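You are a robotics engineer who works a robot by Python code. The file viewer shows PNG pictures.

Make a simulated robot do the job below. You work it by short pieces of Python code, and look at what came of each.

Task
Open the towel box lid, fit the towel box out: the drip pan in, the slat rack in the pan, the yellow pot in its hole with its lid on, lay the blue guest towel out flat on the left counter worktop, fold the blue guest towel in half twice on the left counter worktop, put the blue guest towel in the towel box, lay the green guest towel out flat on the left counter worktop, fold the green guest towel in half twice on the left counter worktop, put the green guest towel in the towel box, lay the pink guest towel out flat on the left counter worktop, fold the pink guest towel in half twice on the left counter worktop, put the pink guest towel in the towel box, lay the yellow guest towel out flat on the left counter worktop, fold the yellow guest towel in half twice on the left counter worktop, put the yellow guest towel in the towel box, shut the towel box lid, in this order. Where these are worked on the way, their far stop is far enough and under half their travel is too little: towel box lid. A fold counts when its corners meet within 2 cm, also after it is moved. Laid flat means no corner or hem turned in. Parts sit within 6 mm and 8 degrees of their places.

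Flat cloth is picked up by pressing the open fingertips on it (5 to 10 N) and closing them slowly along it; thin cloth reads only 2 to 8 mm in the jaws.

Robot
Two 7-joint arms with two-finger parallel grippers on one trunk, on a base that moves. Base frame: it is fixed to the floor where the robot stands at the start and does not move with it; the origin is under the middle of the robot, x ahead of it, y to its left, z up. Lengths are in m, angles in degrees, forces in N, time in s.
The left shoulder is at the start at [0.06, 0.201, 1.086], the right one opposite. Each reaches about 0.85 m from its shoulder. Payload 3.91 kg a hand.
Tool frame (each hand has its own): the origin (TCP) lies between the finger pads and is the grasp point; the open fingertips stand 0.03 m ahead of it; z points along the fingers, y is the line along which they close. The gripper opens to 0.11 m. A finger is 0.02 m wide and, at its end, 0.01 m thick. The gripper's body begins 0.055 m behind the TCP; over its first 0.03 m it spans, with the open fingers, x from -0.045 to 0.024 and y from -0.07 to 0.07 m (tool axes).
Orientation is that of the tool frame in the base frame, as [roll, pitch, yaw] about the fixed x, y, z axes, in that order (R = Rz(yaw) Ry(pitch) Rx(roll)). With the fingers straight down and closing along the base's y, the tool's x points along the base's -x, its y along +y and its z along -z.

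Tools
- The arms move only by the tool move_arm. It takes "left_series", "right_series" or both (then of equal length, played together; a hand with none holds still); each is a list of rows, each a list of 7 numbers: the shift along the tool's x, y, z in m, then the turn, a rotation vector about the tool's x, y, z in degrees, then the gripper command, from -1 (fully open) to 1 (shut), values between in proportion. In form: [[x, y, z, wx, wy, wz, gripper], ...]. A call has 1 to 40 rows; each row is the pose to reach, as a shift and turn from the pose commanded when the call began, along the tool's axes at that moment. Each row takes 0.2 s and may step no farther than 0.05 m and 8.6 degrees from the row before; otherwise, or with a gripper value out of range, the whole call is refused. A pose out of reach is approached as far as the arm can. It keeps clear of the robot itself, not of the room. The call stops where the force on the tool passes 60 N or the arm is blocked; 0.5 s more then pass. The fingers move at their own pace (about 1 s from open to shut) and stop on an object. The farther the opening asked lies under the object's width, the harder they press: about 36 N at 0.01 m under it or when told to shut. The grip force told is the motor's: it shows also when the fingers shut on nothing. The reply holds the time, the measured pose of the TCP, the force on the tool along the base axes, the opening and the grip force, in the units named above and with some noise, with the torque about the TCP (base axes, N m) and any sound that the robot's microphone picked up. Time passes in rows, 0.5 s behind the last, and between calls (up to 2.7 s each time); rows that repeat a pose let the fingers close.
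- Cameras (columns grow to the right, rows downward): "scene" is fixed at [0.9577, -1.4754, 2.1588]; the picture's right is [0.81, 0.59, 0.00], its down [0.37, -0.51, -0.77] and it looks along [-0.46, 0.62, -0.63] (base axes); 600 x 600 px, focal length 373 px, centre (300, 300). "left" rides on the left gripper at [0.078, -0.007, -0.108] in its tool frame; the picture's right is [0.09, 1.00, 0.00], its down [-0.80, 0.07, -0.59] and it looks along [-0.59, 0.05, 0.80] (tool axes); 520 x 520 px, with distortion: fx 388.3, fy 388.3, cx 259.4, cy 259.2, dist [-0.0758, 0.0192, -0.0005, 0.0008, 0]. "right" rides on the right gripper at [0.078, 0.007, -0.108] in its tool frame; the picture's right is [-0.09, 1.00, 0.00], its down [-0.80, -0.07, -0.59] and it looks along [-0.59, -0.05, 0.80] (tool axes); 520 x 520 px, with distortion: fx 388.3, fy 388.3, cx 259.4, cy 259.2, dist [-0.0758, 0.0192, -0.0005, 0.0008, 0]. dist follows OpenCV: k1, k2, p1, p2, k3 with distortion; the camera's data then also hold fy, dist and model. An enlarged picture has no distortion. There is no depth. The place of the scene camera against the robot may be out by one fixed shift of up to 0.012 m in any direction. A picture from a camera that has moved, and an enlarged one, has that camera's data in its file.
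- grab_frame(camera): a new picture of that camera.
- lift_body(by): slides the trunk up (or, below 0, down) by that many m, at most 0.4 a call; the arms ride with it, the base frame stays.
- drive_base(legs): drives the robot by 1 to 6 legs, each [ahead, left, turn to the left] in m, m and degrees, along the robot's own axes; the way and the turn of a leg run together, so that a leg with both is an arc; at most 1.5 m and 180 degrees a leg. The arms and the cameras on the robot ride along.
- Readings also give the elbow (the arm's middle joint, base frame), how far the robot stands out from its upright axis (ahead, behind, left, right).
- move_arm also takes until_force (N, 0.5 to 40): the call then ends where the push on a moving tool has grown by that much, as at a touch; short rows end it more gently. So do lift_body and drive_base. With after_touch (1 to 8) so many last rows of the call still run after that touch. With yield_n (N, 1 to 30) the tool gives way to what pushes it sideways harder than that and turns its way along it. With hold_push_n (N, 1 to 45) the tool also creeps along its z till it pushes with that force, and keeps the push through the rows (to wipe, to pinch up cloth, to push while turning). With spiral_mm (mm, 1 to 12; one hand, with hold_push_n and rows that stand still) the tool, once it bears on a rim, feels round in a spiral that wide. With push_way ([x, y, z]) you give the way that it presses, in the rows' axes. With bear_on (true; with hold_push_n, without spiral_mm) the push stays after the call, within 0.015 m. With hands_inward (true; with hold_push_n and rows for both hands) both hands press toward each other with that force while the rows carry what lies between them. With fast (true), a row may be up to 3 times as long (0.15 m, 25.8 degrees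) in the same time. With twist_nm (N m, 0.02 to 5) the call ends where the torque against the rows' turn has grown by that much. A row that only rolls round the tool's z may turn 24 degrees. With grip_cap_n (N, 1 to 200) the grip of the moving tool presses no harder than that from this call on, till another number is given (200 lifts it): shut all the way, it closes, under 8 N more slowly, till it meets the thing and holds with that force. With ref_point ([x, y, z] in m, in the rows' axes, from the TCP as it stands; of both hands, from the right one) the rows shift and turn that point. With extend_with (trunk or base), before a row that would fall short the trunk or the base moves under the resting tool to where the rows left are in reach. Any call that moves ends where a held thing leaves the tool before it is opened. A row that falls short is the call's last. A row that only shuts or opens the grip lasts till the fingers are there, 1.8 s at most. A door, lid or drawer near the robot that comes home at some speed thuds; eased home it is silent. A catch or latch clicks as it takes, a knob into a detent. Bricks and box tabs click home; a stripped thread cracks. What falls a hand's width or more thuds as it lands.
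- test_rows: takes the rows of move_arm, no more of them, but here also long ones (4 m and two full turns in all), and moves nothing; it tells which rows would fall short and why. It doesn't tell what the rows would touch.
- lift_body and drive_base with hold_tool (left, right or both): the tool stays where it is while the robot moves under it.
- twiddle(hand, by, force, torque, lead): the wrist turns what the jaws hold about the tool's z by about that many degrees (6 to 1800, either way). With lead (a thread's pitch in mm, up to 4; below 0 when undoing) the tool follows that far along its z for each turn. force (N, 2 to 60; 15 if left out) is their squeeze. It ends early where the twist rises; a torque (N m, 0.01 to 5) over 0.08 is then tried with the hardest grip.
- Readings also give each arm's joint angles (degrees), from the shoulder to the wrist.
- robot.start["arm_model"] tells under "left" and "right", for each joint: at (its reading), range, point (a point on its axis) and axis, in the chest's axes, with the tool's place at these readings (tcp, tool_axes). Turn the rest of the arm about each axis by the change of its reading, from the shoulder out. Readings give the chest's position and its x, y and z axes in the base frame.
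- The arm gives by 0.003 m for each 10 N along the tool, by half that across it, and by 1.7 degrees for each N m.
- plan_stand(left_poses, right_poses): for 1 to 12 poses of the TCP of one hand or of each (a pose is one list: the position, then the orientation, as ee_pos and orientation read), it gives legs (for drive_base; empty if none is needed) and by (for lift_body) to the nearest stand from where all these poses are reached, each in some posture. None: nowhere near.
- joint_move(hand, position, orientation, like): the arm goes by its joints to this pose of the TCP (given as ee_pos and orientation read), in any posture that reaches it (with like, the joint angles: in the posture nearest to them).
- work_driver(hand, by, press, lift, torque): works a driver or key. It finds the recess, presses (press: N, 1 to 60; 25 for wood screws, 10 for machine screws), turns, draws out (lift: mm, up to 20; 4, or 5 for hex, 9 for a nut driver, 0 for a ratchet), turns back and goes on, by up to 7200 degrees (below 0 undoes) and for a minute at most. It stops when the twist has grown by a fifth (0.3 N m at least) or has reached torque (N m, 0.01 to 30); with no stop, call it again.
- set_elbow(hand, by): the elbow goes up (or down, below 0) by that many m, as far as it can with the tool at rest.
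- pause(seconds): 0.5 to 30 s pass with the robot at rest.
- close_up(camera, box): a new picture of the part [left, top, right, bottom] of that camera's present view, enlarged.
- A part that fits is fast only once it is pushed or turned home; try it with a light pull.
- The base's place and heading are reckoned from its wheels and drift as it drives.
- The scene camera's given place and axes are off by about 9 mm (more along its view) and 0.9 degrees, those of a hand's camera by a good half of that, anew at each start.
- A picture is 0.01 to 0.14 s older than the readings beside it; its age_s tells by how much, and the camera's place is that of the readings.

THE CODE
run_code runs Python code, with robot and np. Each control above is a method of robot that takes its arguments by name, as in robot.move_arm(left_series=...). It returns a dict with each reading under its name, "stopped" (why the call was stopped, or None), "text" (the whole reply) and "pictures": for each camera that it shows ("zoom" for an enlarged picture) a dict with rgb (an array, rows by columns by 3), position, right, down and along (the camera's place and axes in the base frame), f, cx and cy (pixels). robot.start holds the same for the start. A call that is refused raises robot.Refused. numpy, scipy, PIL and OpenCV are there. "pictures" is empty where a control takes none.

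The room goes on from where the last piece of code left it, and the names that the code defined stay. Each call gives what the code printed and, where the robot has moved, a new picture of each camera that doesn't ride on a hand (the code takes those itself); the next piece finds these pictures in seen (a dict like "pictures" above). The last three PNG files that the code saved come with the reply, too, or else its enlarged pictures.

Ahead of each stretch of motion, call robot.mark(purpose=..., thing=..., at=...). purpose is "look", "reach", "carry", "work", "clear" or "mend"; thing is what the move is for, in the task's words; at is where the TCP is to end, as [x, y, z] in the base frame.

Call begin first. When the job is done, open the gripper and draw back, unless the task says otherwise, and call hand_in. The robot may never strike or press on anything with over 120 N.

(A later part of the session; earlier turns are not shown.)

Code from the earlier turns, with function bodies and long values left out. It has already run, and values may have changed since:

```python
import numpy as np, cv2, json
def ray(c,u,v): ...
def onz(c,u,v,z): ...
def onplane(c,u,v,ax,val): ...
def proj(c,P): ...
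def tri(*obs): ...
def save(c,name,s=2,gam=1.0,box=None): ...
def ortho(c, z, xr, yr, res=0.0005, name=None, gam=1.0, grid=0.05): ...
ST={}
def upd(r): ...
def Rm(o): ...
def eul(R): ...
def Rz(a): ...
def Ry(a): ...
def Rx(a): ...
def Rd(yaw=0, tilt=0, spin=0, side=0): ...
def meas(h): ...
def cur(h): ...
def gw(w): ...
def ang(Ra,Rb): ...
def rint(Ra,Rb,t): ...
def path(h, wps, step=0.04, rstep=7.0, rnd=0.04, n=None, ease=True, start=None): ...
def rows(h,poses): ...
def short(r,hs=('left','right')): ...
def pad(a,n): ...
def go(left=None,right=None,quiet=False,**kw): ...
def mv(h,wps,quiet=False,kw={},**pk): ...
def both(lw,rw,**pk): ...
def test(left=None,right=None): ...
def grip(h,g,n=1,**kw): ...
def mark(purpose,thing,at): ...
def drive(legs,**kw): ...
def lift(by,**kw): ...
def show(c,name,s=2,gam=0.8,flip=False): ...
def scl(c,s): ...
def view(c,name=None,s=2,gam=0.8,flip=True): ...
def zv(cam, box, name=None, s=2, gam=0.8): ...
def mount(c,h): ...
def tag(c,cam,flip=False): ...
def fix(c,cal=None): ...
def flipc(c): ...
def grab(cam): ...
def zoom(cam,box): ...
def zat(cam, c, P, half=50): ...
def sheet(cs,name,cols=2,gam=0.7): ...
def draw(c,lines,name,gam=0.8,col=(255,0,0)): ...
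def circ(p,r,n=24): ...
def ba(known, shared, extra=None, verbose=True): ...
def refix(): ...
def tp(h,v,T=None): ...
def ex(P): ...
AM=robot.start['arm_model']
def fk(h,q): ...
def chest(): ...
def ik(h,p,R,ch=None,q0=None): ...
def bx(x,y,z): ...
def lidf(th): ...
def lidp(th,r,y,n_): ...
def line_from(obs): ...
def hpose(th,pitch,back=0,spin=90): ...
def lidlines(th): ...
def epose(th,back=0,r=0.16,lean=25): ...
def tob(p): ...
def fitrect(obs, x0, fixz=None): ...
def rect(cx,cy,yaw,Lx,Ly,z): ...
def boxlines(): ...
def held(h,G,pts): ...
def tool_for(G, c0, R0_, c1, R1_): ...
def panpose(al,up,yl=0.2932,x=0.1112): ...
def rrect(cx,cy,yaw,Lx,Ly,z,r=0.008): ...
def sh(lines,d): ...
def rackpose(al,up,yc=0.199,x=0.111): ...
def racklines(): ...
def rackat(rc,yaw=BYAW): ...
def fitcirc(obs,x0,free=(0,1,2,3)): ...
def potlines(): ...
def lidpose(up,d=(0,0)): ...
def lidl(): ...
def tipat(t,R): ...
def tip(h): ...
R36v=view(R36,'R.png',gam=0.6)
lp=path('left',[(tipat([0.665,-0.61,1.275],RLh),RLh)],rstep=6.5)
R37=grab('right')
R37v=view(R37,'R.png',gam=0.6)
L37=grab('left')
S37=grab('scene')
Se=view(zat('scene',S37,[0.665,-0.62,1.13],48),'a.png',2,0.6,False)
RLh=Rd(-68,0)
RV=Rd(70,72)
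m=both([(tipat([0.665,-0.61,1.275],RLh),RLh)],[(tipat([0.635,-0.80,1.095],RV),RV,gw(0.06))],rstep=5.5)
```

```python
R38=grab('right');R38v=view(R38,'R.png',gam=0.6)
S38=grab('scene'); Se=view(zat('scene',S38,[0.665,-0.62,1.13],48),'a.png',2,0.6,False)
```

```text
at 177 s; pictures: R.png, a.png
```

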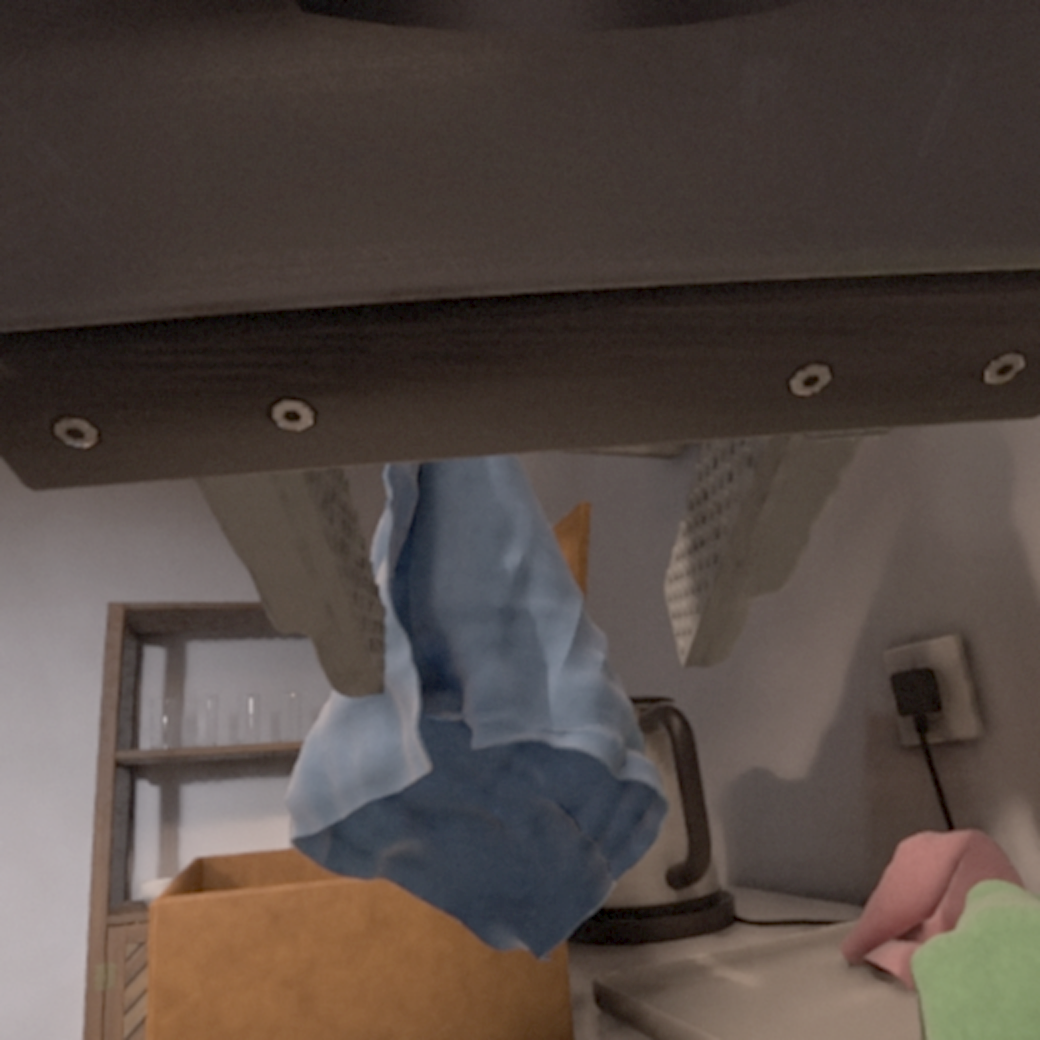

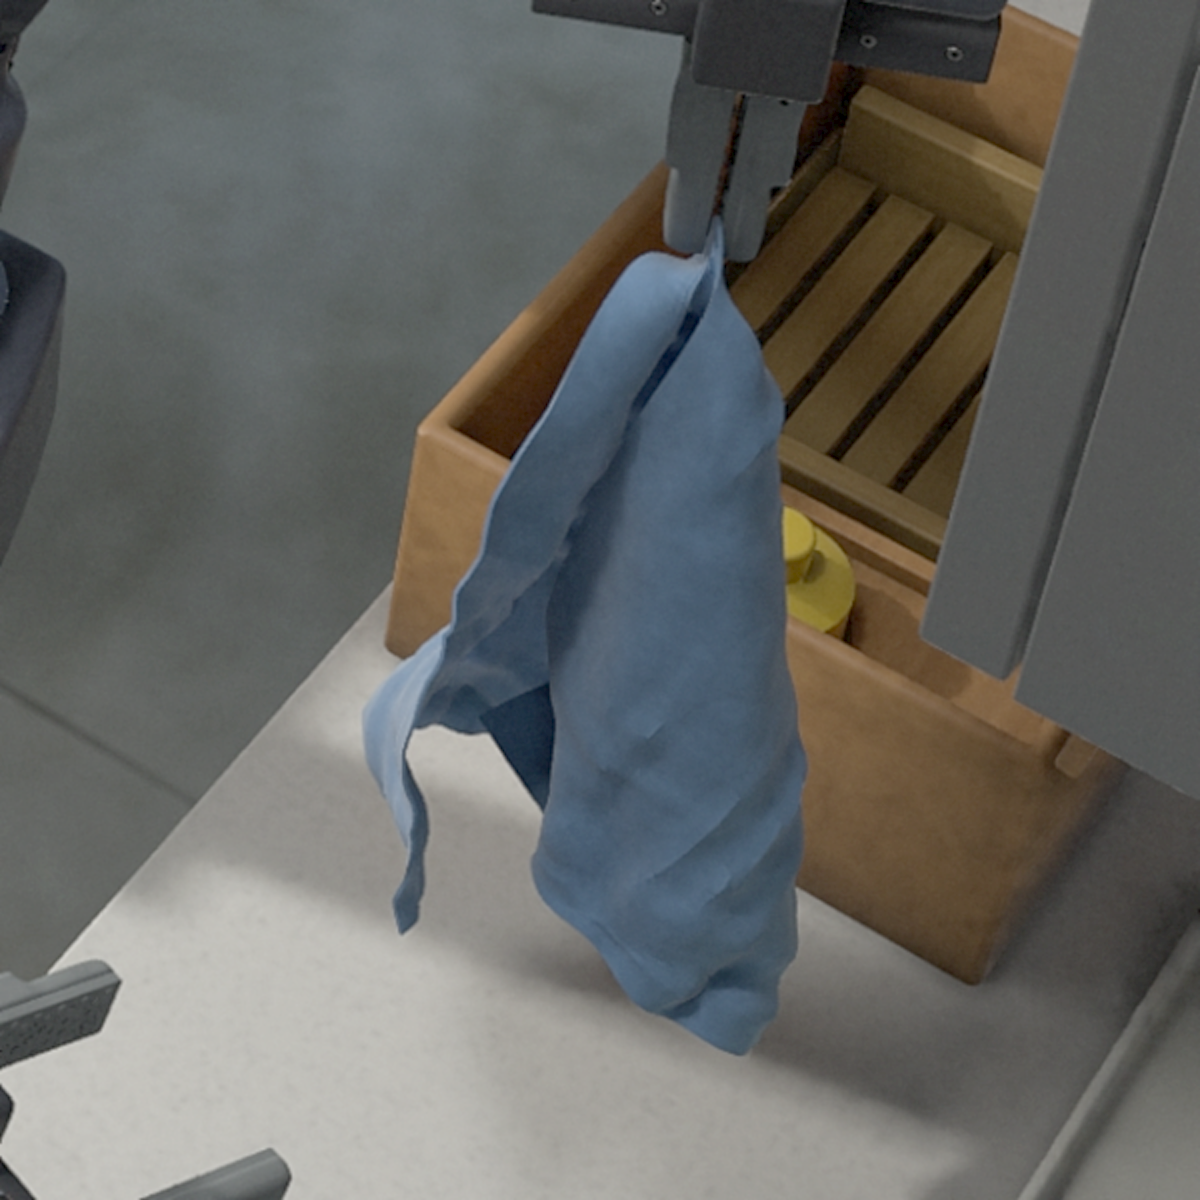

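```python
R39=grab('right'); R39v=view(R39,'a.png',2,0.6)
S39=grab('scene'); 
Sz=zat('scene',S39,[0.65,-0.65,1.12],70); Szv=view(Sz,'b.png',2,0.6,flip=False)
L39=grab('left'); L39v=view(L39,'c.png',2,0.6)
print(meas('left'),meas('right'))
print(ST['left_joint angles'],ST['right_joint angles'])
```

```text
(array([ 0.6649, -0.6104,  1.3037]), array([[-0.3778,  0.9259, -0.0013],
       [ 0.9259,  0.3778,  0.0032],
       [ 0.0035,  0.    , -1.    ]])) (array([ 0.6247, -0.8257,  1.1014]), array([[-0.1063, -0.9392,  0.3266],
       [-0.2937,  0.3435,  0.8921],
       [-0.95  , -0.0011, -0.3123]]))
[-37.4, 29.8, 3.1, 51.3, -18.1, 111.3, -30.4] [-23.6, 17.7, -55.6, 118.9, 67.6, 81.5, -139.3]
at 177 s; pictures: a.png, b.png, c.png
```

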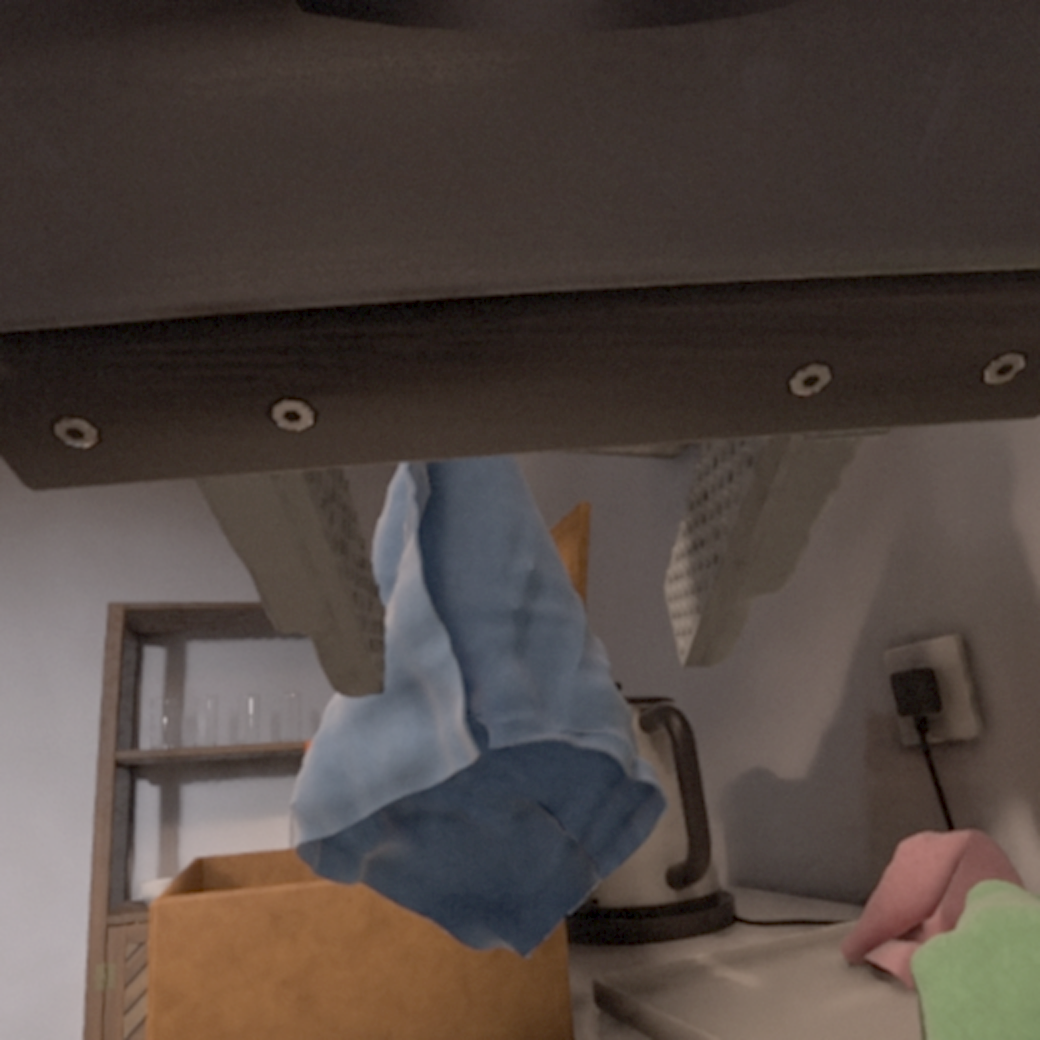

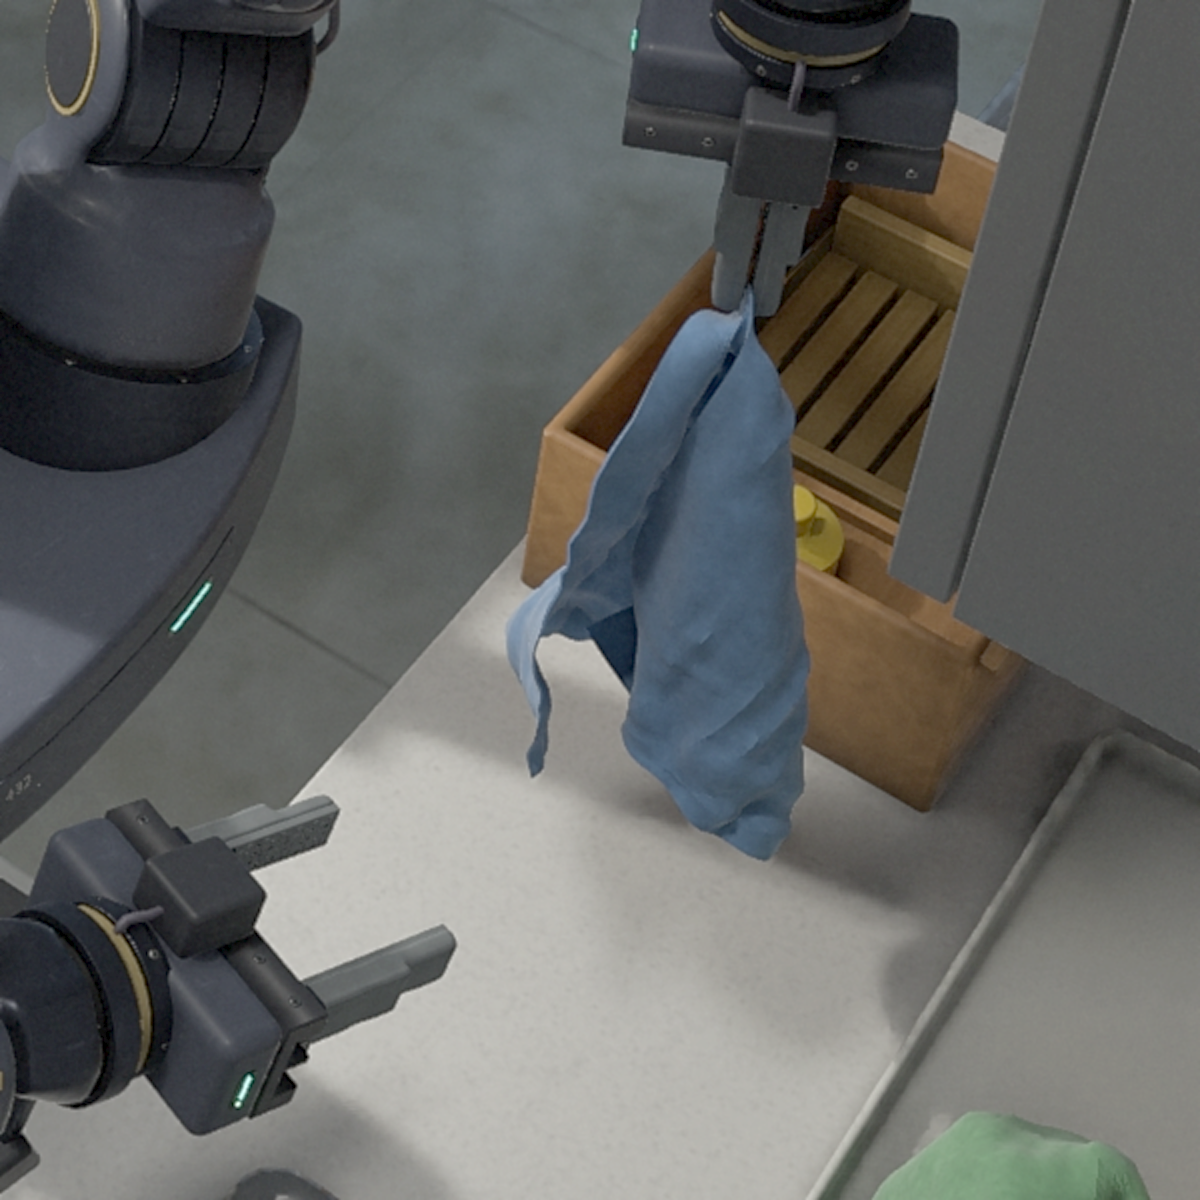

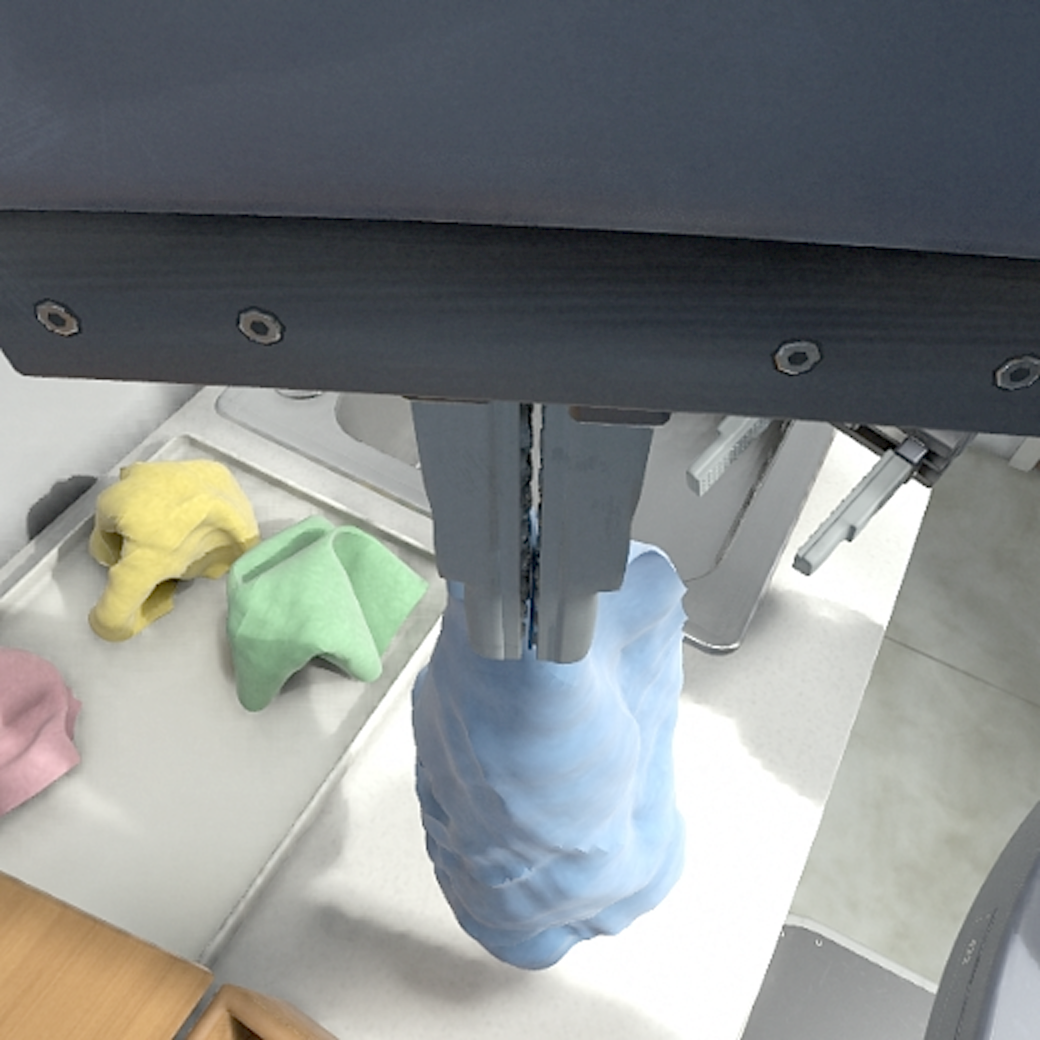

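```python
Rz1=zv('right',[260,440,720,980],'a.png',2,0.55)
Sz2=view(zat('scene',S39,[0.65,-0.66,1.09],30),'b.png',2,0.6,flip=False)
print(Rz1['rgb'].shape,Sz2['rgb'].shape)
print(tri((R39v,478,760),(Szv,533,775)))
```

```text
(1040, 1040, 3) (1200, 1200, 3)
(array([ 0.6548, -0.707 ,  1.07  ]), [0.0018, 0.0018])
at 177 s; pictures: a.png, b.png
```

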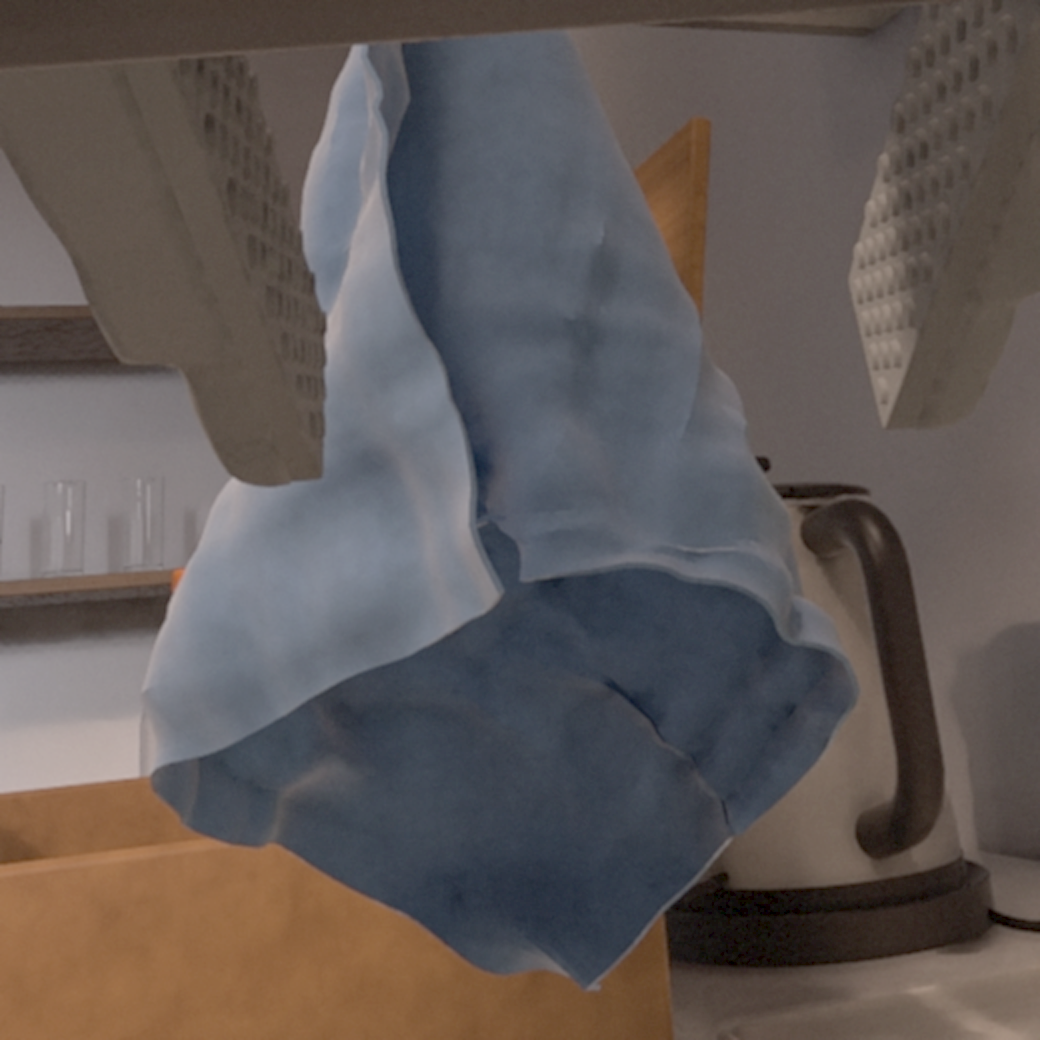

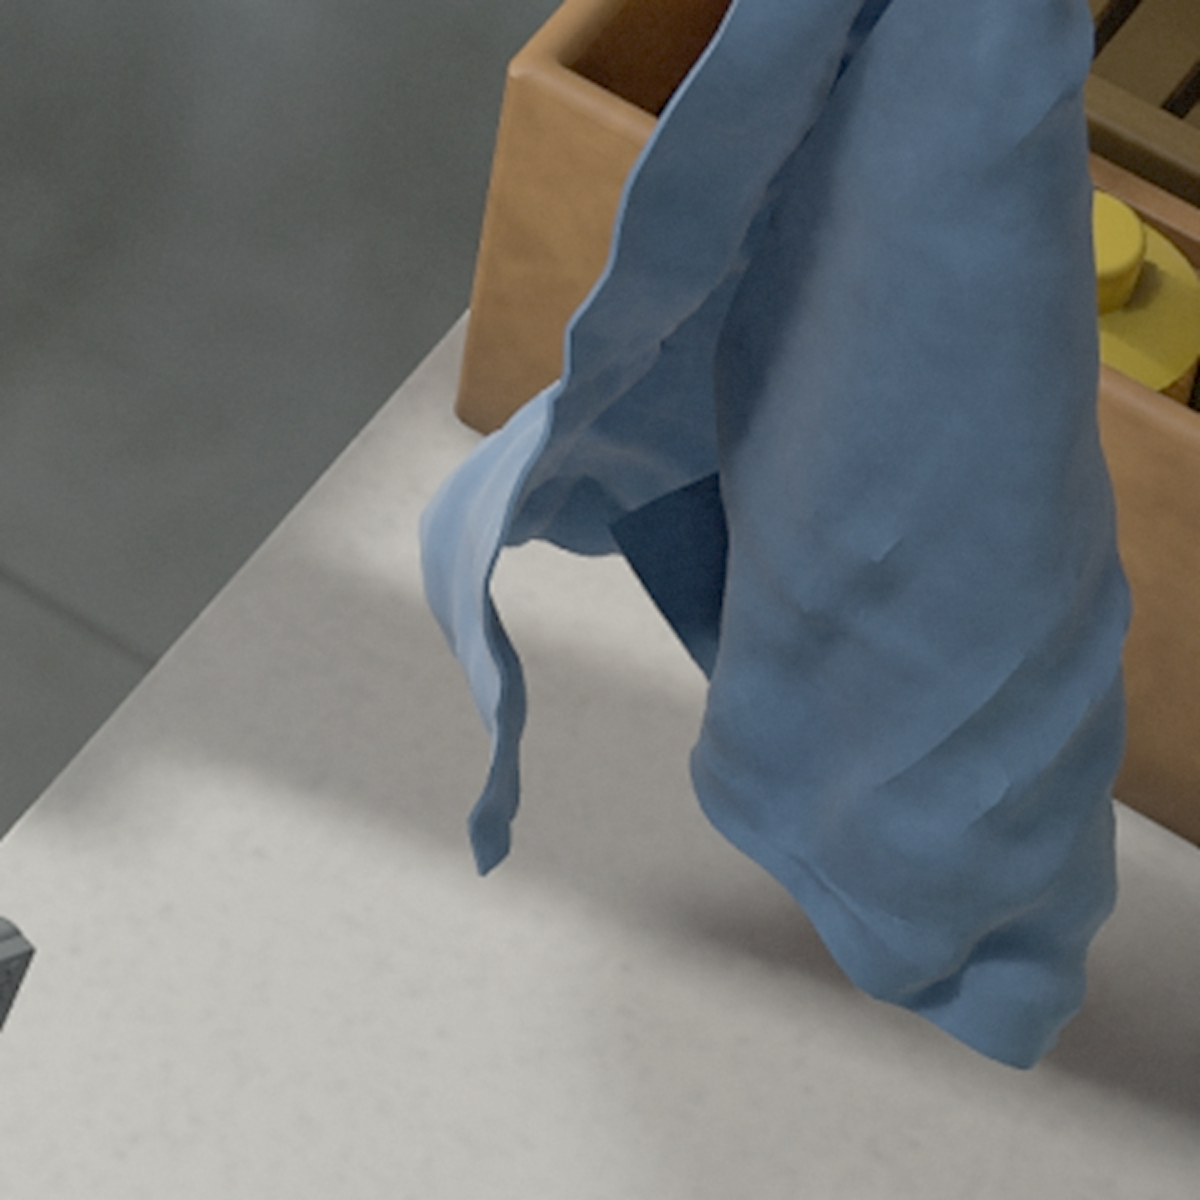

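```python
C3,e=tri((Rz1,502,595),(Sz2,484,876)); print('C3',C3,e)
print('C1',tri((Rz1,521,582),(Sz2,612,523)))
def epi(c1,pts1,c2,poly2):
    poly2=np.array(poly2,float); dense=np.vstack([np.linspace(poly2[i],poly2[i+1],30) for i in range(len(poly2)-1)])
    out=[]
    for u,v in pts1:
        rs=[tri((c1,u,v),(c2,a,b)) for a,b in dense]
        k=int(np.argmin([r[1][0] for r in rs])); print((u,v),dense[k].round(),rs[k][0],rs[k][1]); out.append(rs[k][0])
    return out
print('side'); epi(Rz1,[(476,530),(472,460),(440,360),(400,270),(385,180)],Sz2,[(484,876),(470,825),(497,760),(497,680),(485,600),(505,530),(550,420),(570,330),(610,265),(630,180),(730,10)])
print('bottom'); epi(Rz1,[(460,625),(400,660),(330,688),(260,728),(200,757),(155,772)],Sz2,[(484,876),(510,850),(520,810),(524,690),(495,600),(470,560),(450,530)])
print(AM['left']['range'],AM['right']['range'],chest())
for yaw in(80,90,100,110):
  for tl in(60,70,80):
    R=Rd(yaw,tl); p=tipat(C3+R[:,2]*0.02+np.array([0,0.004,0.01]),R); q,e,_=ik('right',p,R); print(yaw,tl,q.round(),round(e,1))
```

```text
C3 [ 0.6553 -0.7088  1.0712] [0.0026, 0.0026]
C1 (array([ 0.66  , -0.6509,  1.0845]), [0.018, 0.018])
side
(476, 530) [490. 776.] [ 0.6519 -0.7001  1.0836] [0.0, 0.0]
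(472, 460) [497. 735.] [ 0.6519 -0.7004  1.0955] [0.0001, 0.0001]
(440, 360) [492. 650.] [ 0.6477 -0.6984  1.1137] [0.0, 0.0]
(400, 270) [502. 542.] [ 0.6432 -0.6912  1.1321] [0.0001, 0.0001]
(385, 180) [547. 428.] [ 0.6438 -0.6812  1.1531] [0.0, 0.0]
bottom
(460, 625) [521. 781.] [ 0.6522 -0.6868  1.0683] [0.0001, 0.0001]
(400, 660) [523. 723.] [ 0.6449 -0.6719  1.0633] [0.0001, 0.0001]
(330, 688) [513. 656.] [ 0.6351 -0.6571  1.0594] [0.0001, 0.0001]
(260, 728) [494. 599.] [ 0.6241 -0.6432  1.0532] [0.0, 0.0]
(200, 757) [467. 556.] [ 0.6139 -0.6342  1.0487] [0.0, 0.0]
(155, 772) [450. 530.] [ 0.6068 -0.6288  1.0463] [0.0008, 0.0008]
[[-129.0, 129.0], [-84.0, 118.0], [-147.0, 147.0], [2.0, 152.0], [-164.0, 164.0], [-115.0, 115.0], [-172.0, 172.0]] [[-129.0, 129.0], [-84.0, 118.0], [-147.0, 147.0], [2.0, 152.0], [-164.0, 164.0], [-115.0, 115.0], [-172.0, 172.0]] (array([ 0.2333, -0.6334,  1.0856]), array([[ 0.9994,  0.0342,  0.0016],
       [-0.0342,  0.9994, -0.0005],
       [-0.0016,  0.0005,  1.    ]]))
80 60 [ -39.   26.  -50.  113.   68.   69. -129.] 0.0
80 70 [ -32.   29.  -46.  115.   76.   76. -138.] 0.0
80 80 [ -25.   33.  -42.  116.   83.   85. -146.] 0.0
90 60 [ -36.   31.  -48.  107.   63.   78. -131.] 0.0
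90 70 [ -29.   34.  -44.  108.   70.   85. -138.] 0.0
90 80 [ -22.   37.  -40.  108.   76.   92. -144.] 0.0
100 60 [ -33.   35.  -46.  100.   59.   87. -133.] 0.0
100 70 [ -26.   38.  -42.  100.   65.   93. -138.] 0.0
100 80 [ -21.   41.  -38.  100.   70.   99. -143.] 0.0
110 60 [ -31.   40.  -44.   93.   55.   95. -136.] 0.0
110 70 [ -25.   42.  -40.   93.   61.  100. -139.] 0.0
110 80 [ -20.   46.  -36.   92.   65.  106. -142.] 0.0
at 177 s; pictures: none, as the robot has not moved
```

```python
Rg=Rd(100,75); T=np.array([0.650,-0.679,1.079]); pg=tipat(T,Rg)
pre=pg-Rg[:,2]*0.05
mark('reach','blue guest towel',pg)
P=path('right',[(pre,Rg,gw(0.036)),(pg,Rg,gw(0.036))],step=0.03,rnd=0.02)
print(len(P))
go(right=P)
R40=grab('right'); R40v=view(R40,'a.png',2,0.6)
Sz3=view(zat('scene',S39,[0.65,-0.68,1.09],40),'b.png',2,0.6,flip=False)
```

```text
8
t=179.4 stop=None
 r p=[0.655, -0.7065, 1.0834] o=[179.2, 74.9, -81.1] F=[-0.1, 0.4, -0.5] M=[0.04, 0.0, 0.05] w=0.0374 gf=0.0 q=[-25.3, 39.0, -40.8, 101.9, 68.6, 94.9, -140.6]
  >> right joints allow a turn about the tool's z of: [310.0, -30.0]
at 180 s; pictures: scene, a.png, b.png
```

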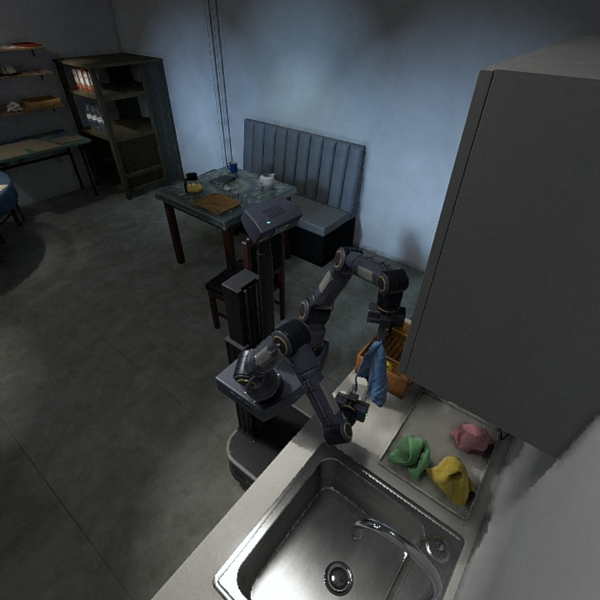

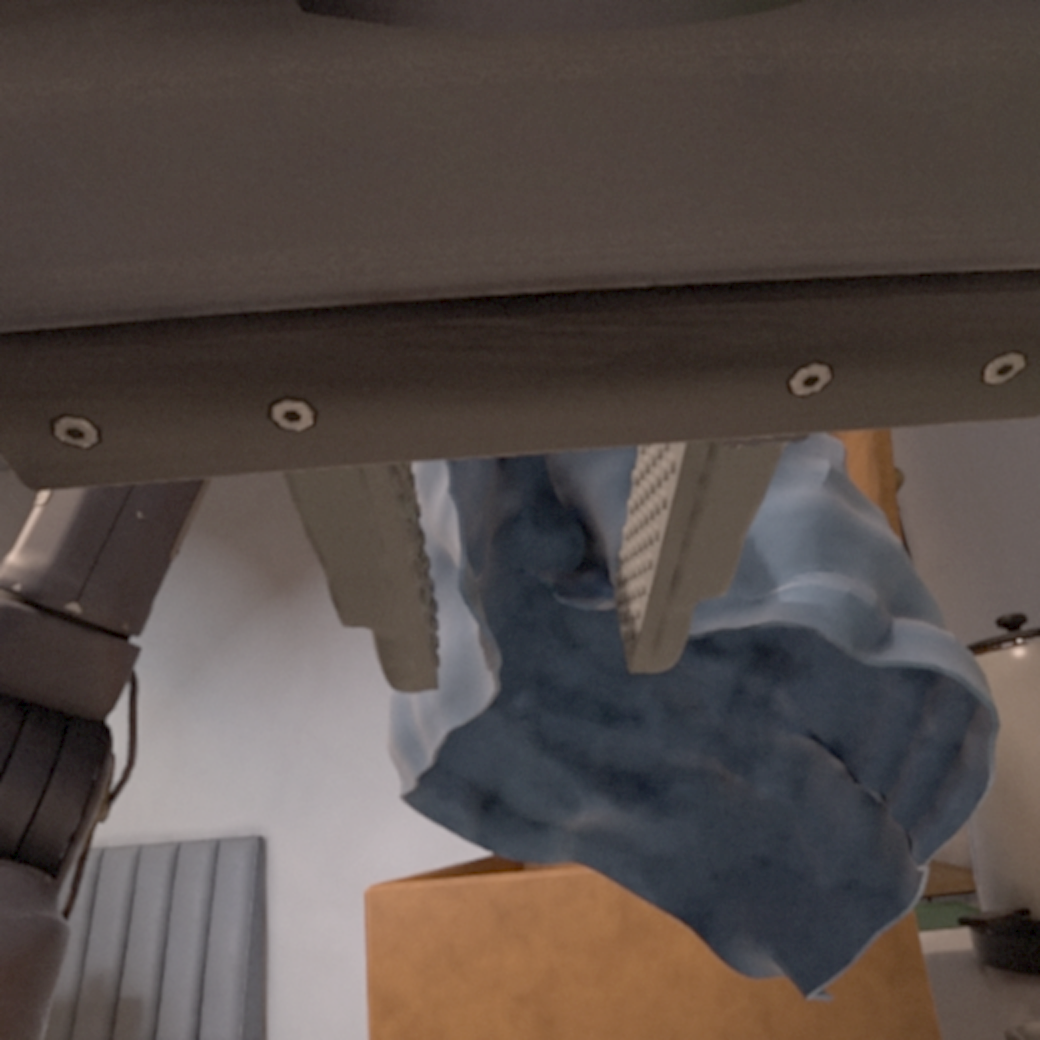

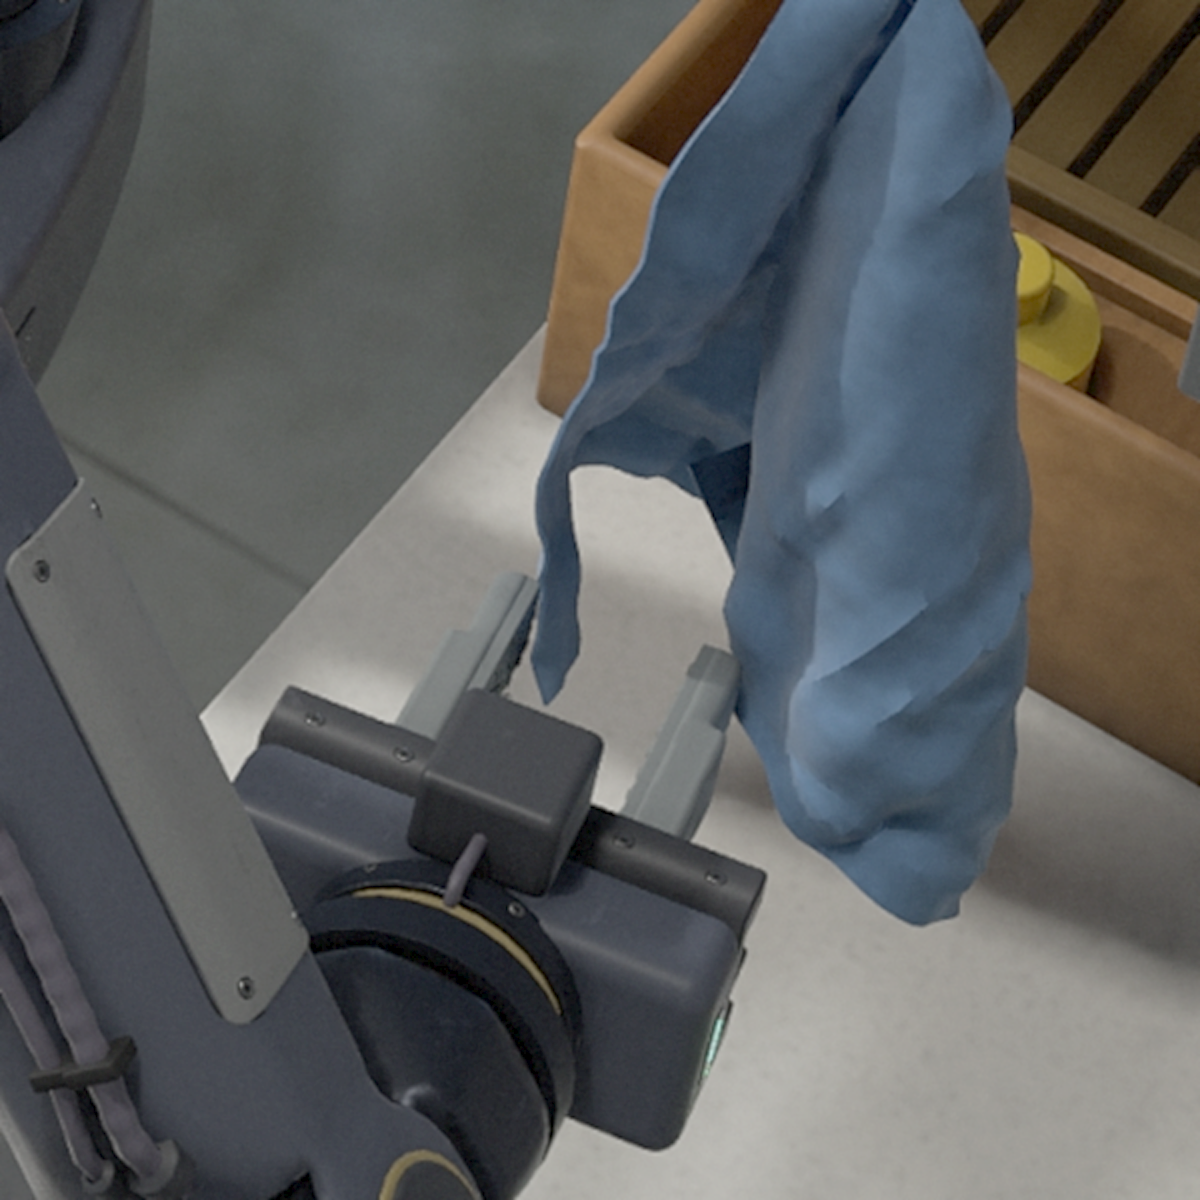

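```python
Rz2=zv('right',[330,440,730,840],'a.png',2,0.55)
Sz4=view(zat('scene',S39,[0.65,-0.68,1.09],25),'b.png',2,0.6,flip=False)
def intool(h,P):
    p,R=meas(h); return R.T@(np.array(P)-p)
c,e=tri((R40v,497,692),(Sz3,549,705)); print(c,e,intool('right',c))
```

```text
[ 0.6469 -0.6953  1.0626] [0.001, 0.001] [0.0168 0.0061 0.0174]
at 180 s; pictures: a.png, b.png
```

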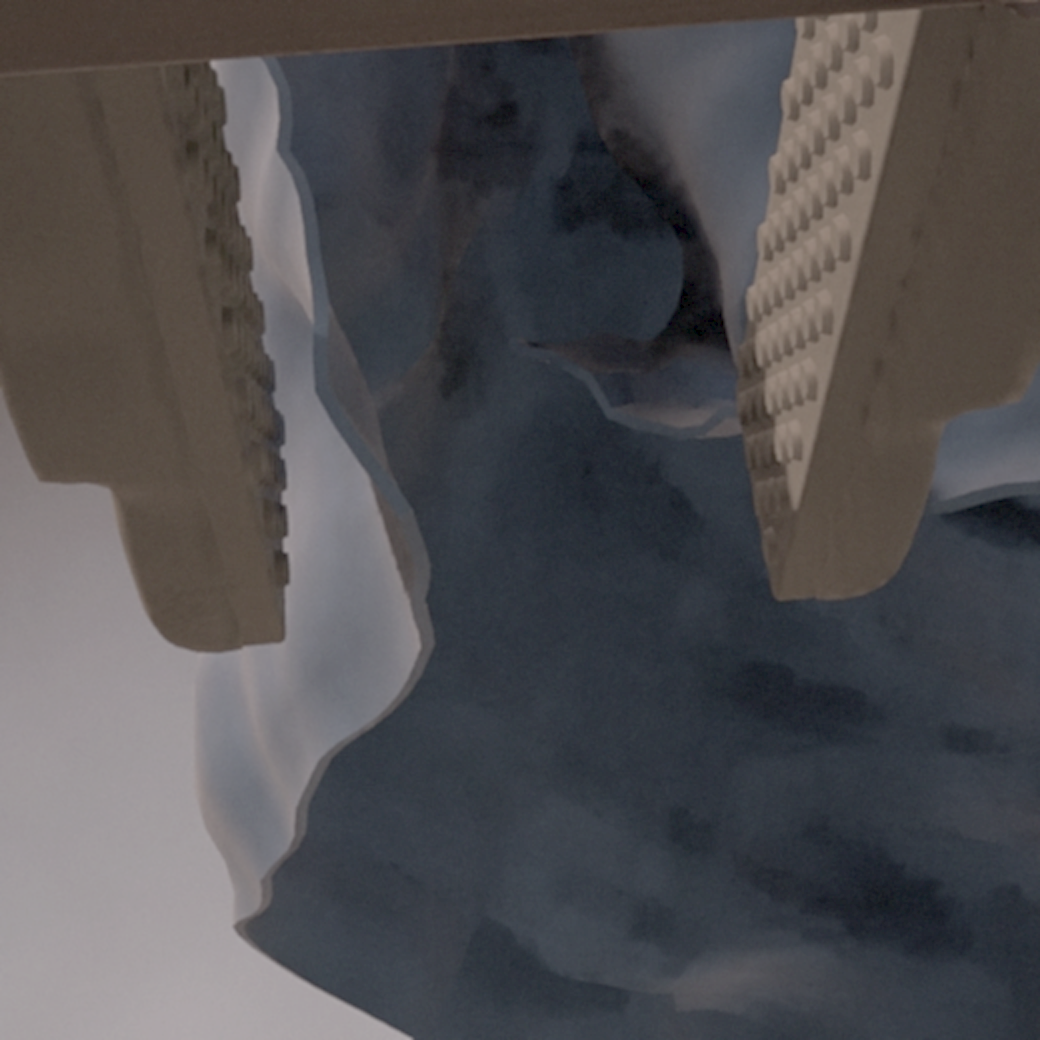

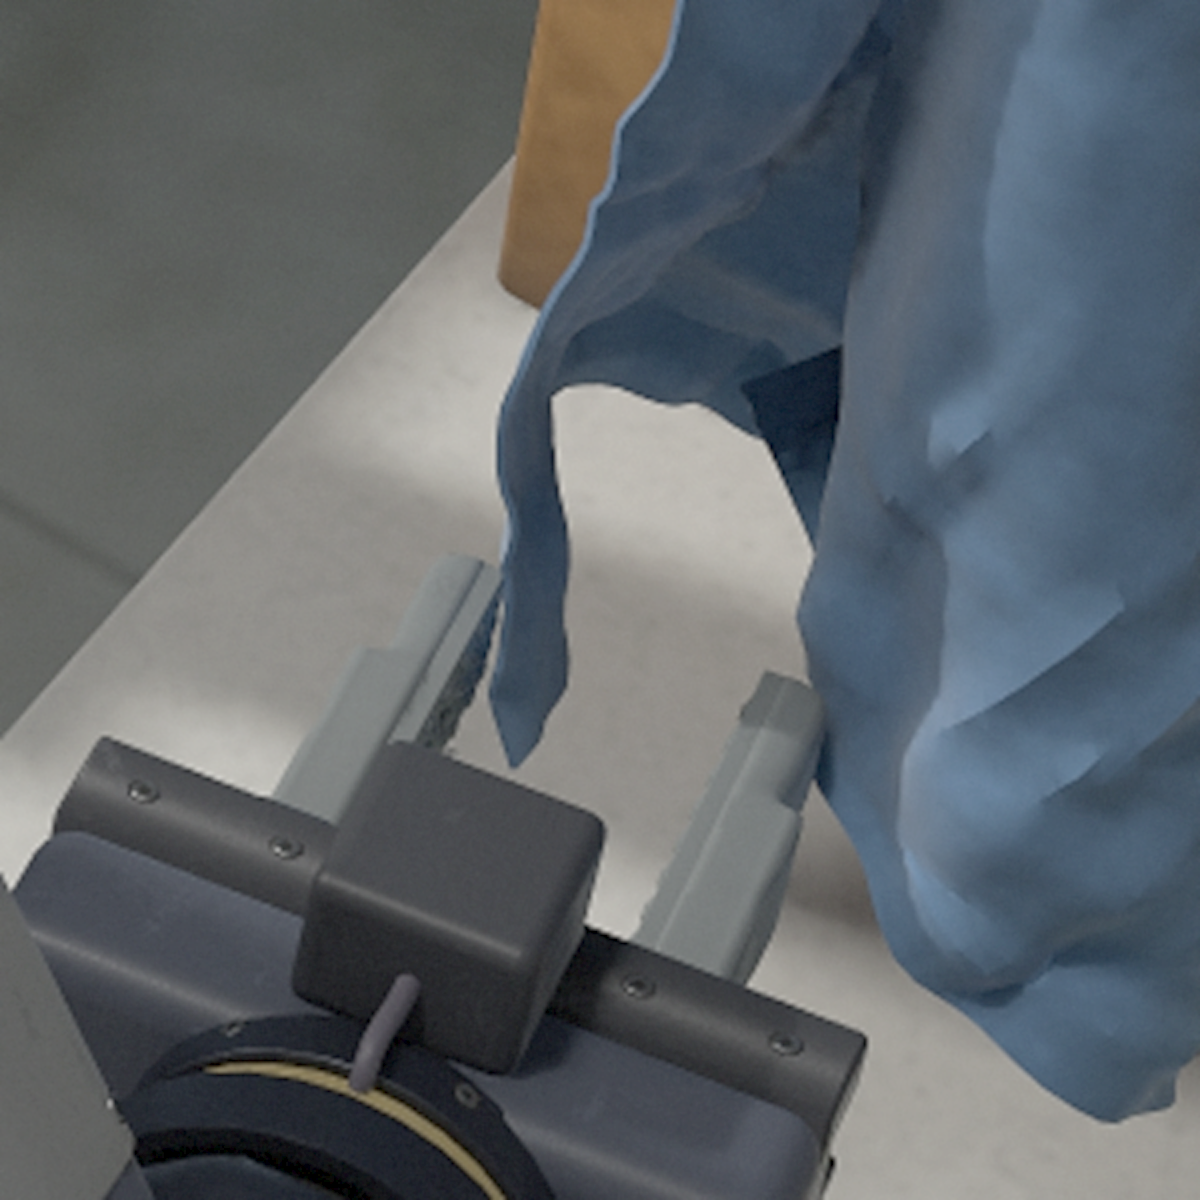

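```python
p,R=cur('right'); p2=p+R@np.array([0.005,0.005,0.014])
mark('reach','blue guest towel',p2)
go(right=[(p+0.7*(p2-p),R,gw(0.03)),(p2,R,gw(0.02)),(p2,R,1.0)])
Rz3=zv('right',[330,440,730,840],'a.png',2,0.55)
Sz5=view(zat('scene',S39,[0.65,-0.68,1.09],25),'b.png',2,0.6,flip=False)
```

```text
t=180.9 stop=None
 r p=[0.6472, -0.6952, 1.0755] o=[178.7, 75.0, -81.6] F=[0.1, 0.7, -1.0] M=[0.09, 0.0, 0.06] w=0.0018 gf=35.8 q=[-26.1, 39.3, -40.0, 104.1, 69.4, 93.0, -142.0]
  >> right joints allow a turn about the tool's z of: [320.0, -30.0]
at 181 s; pictures: scene, a.png, b.png
```

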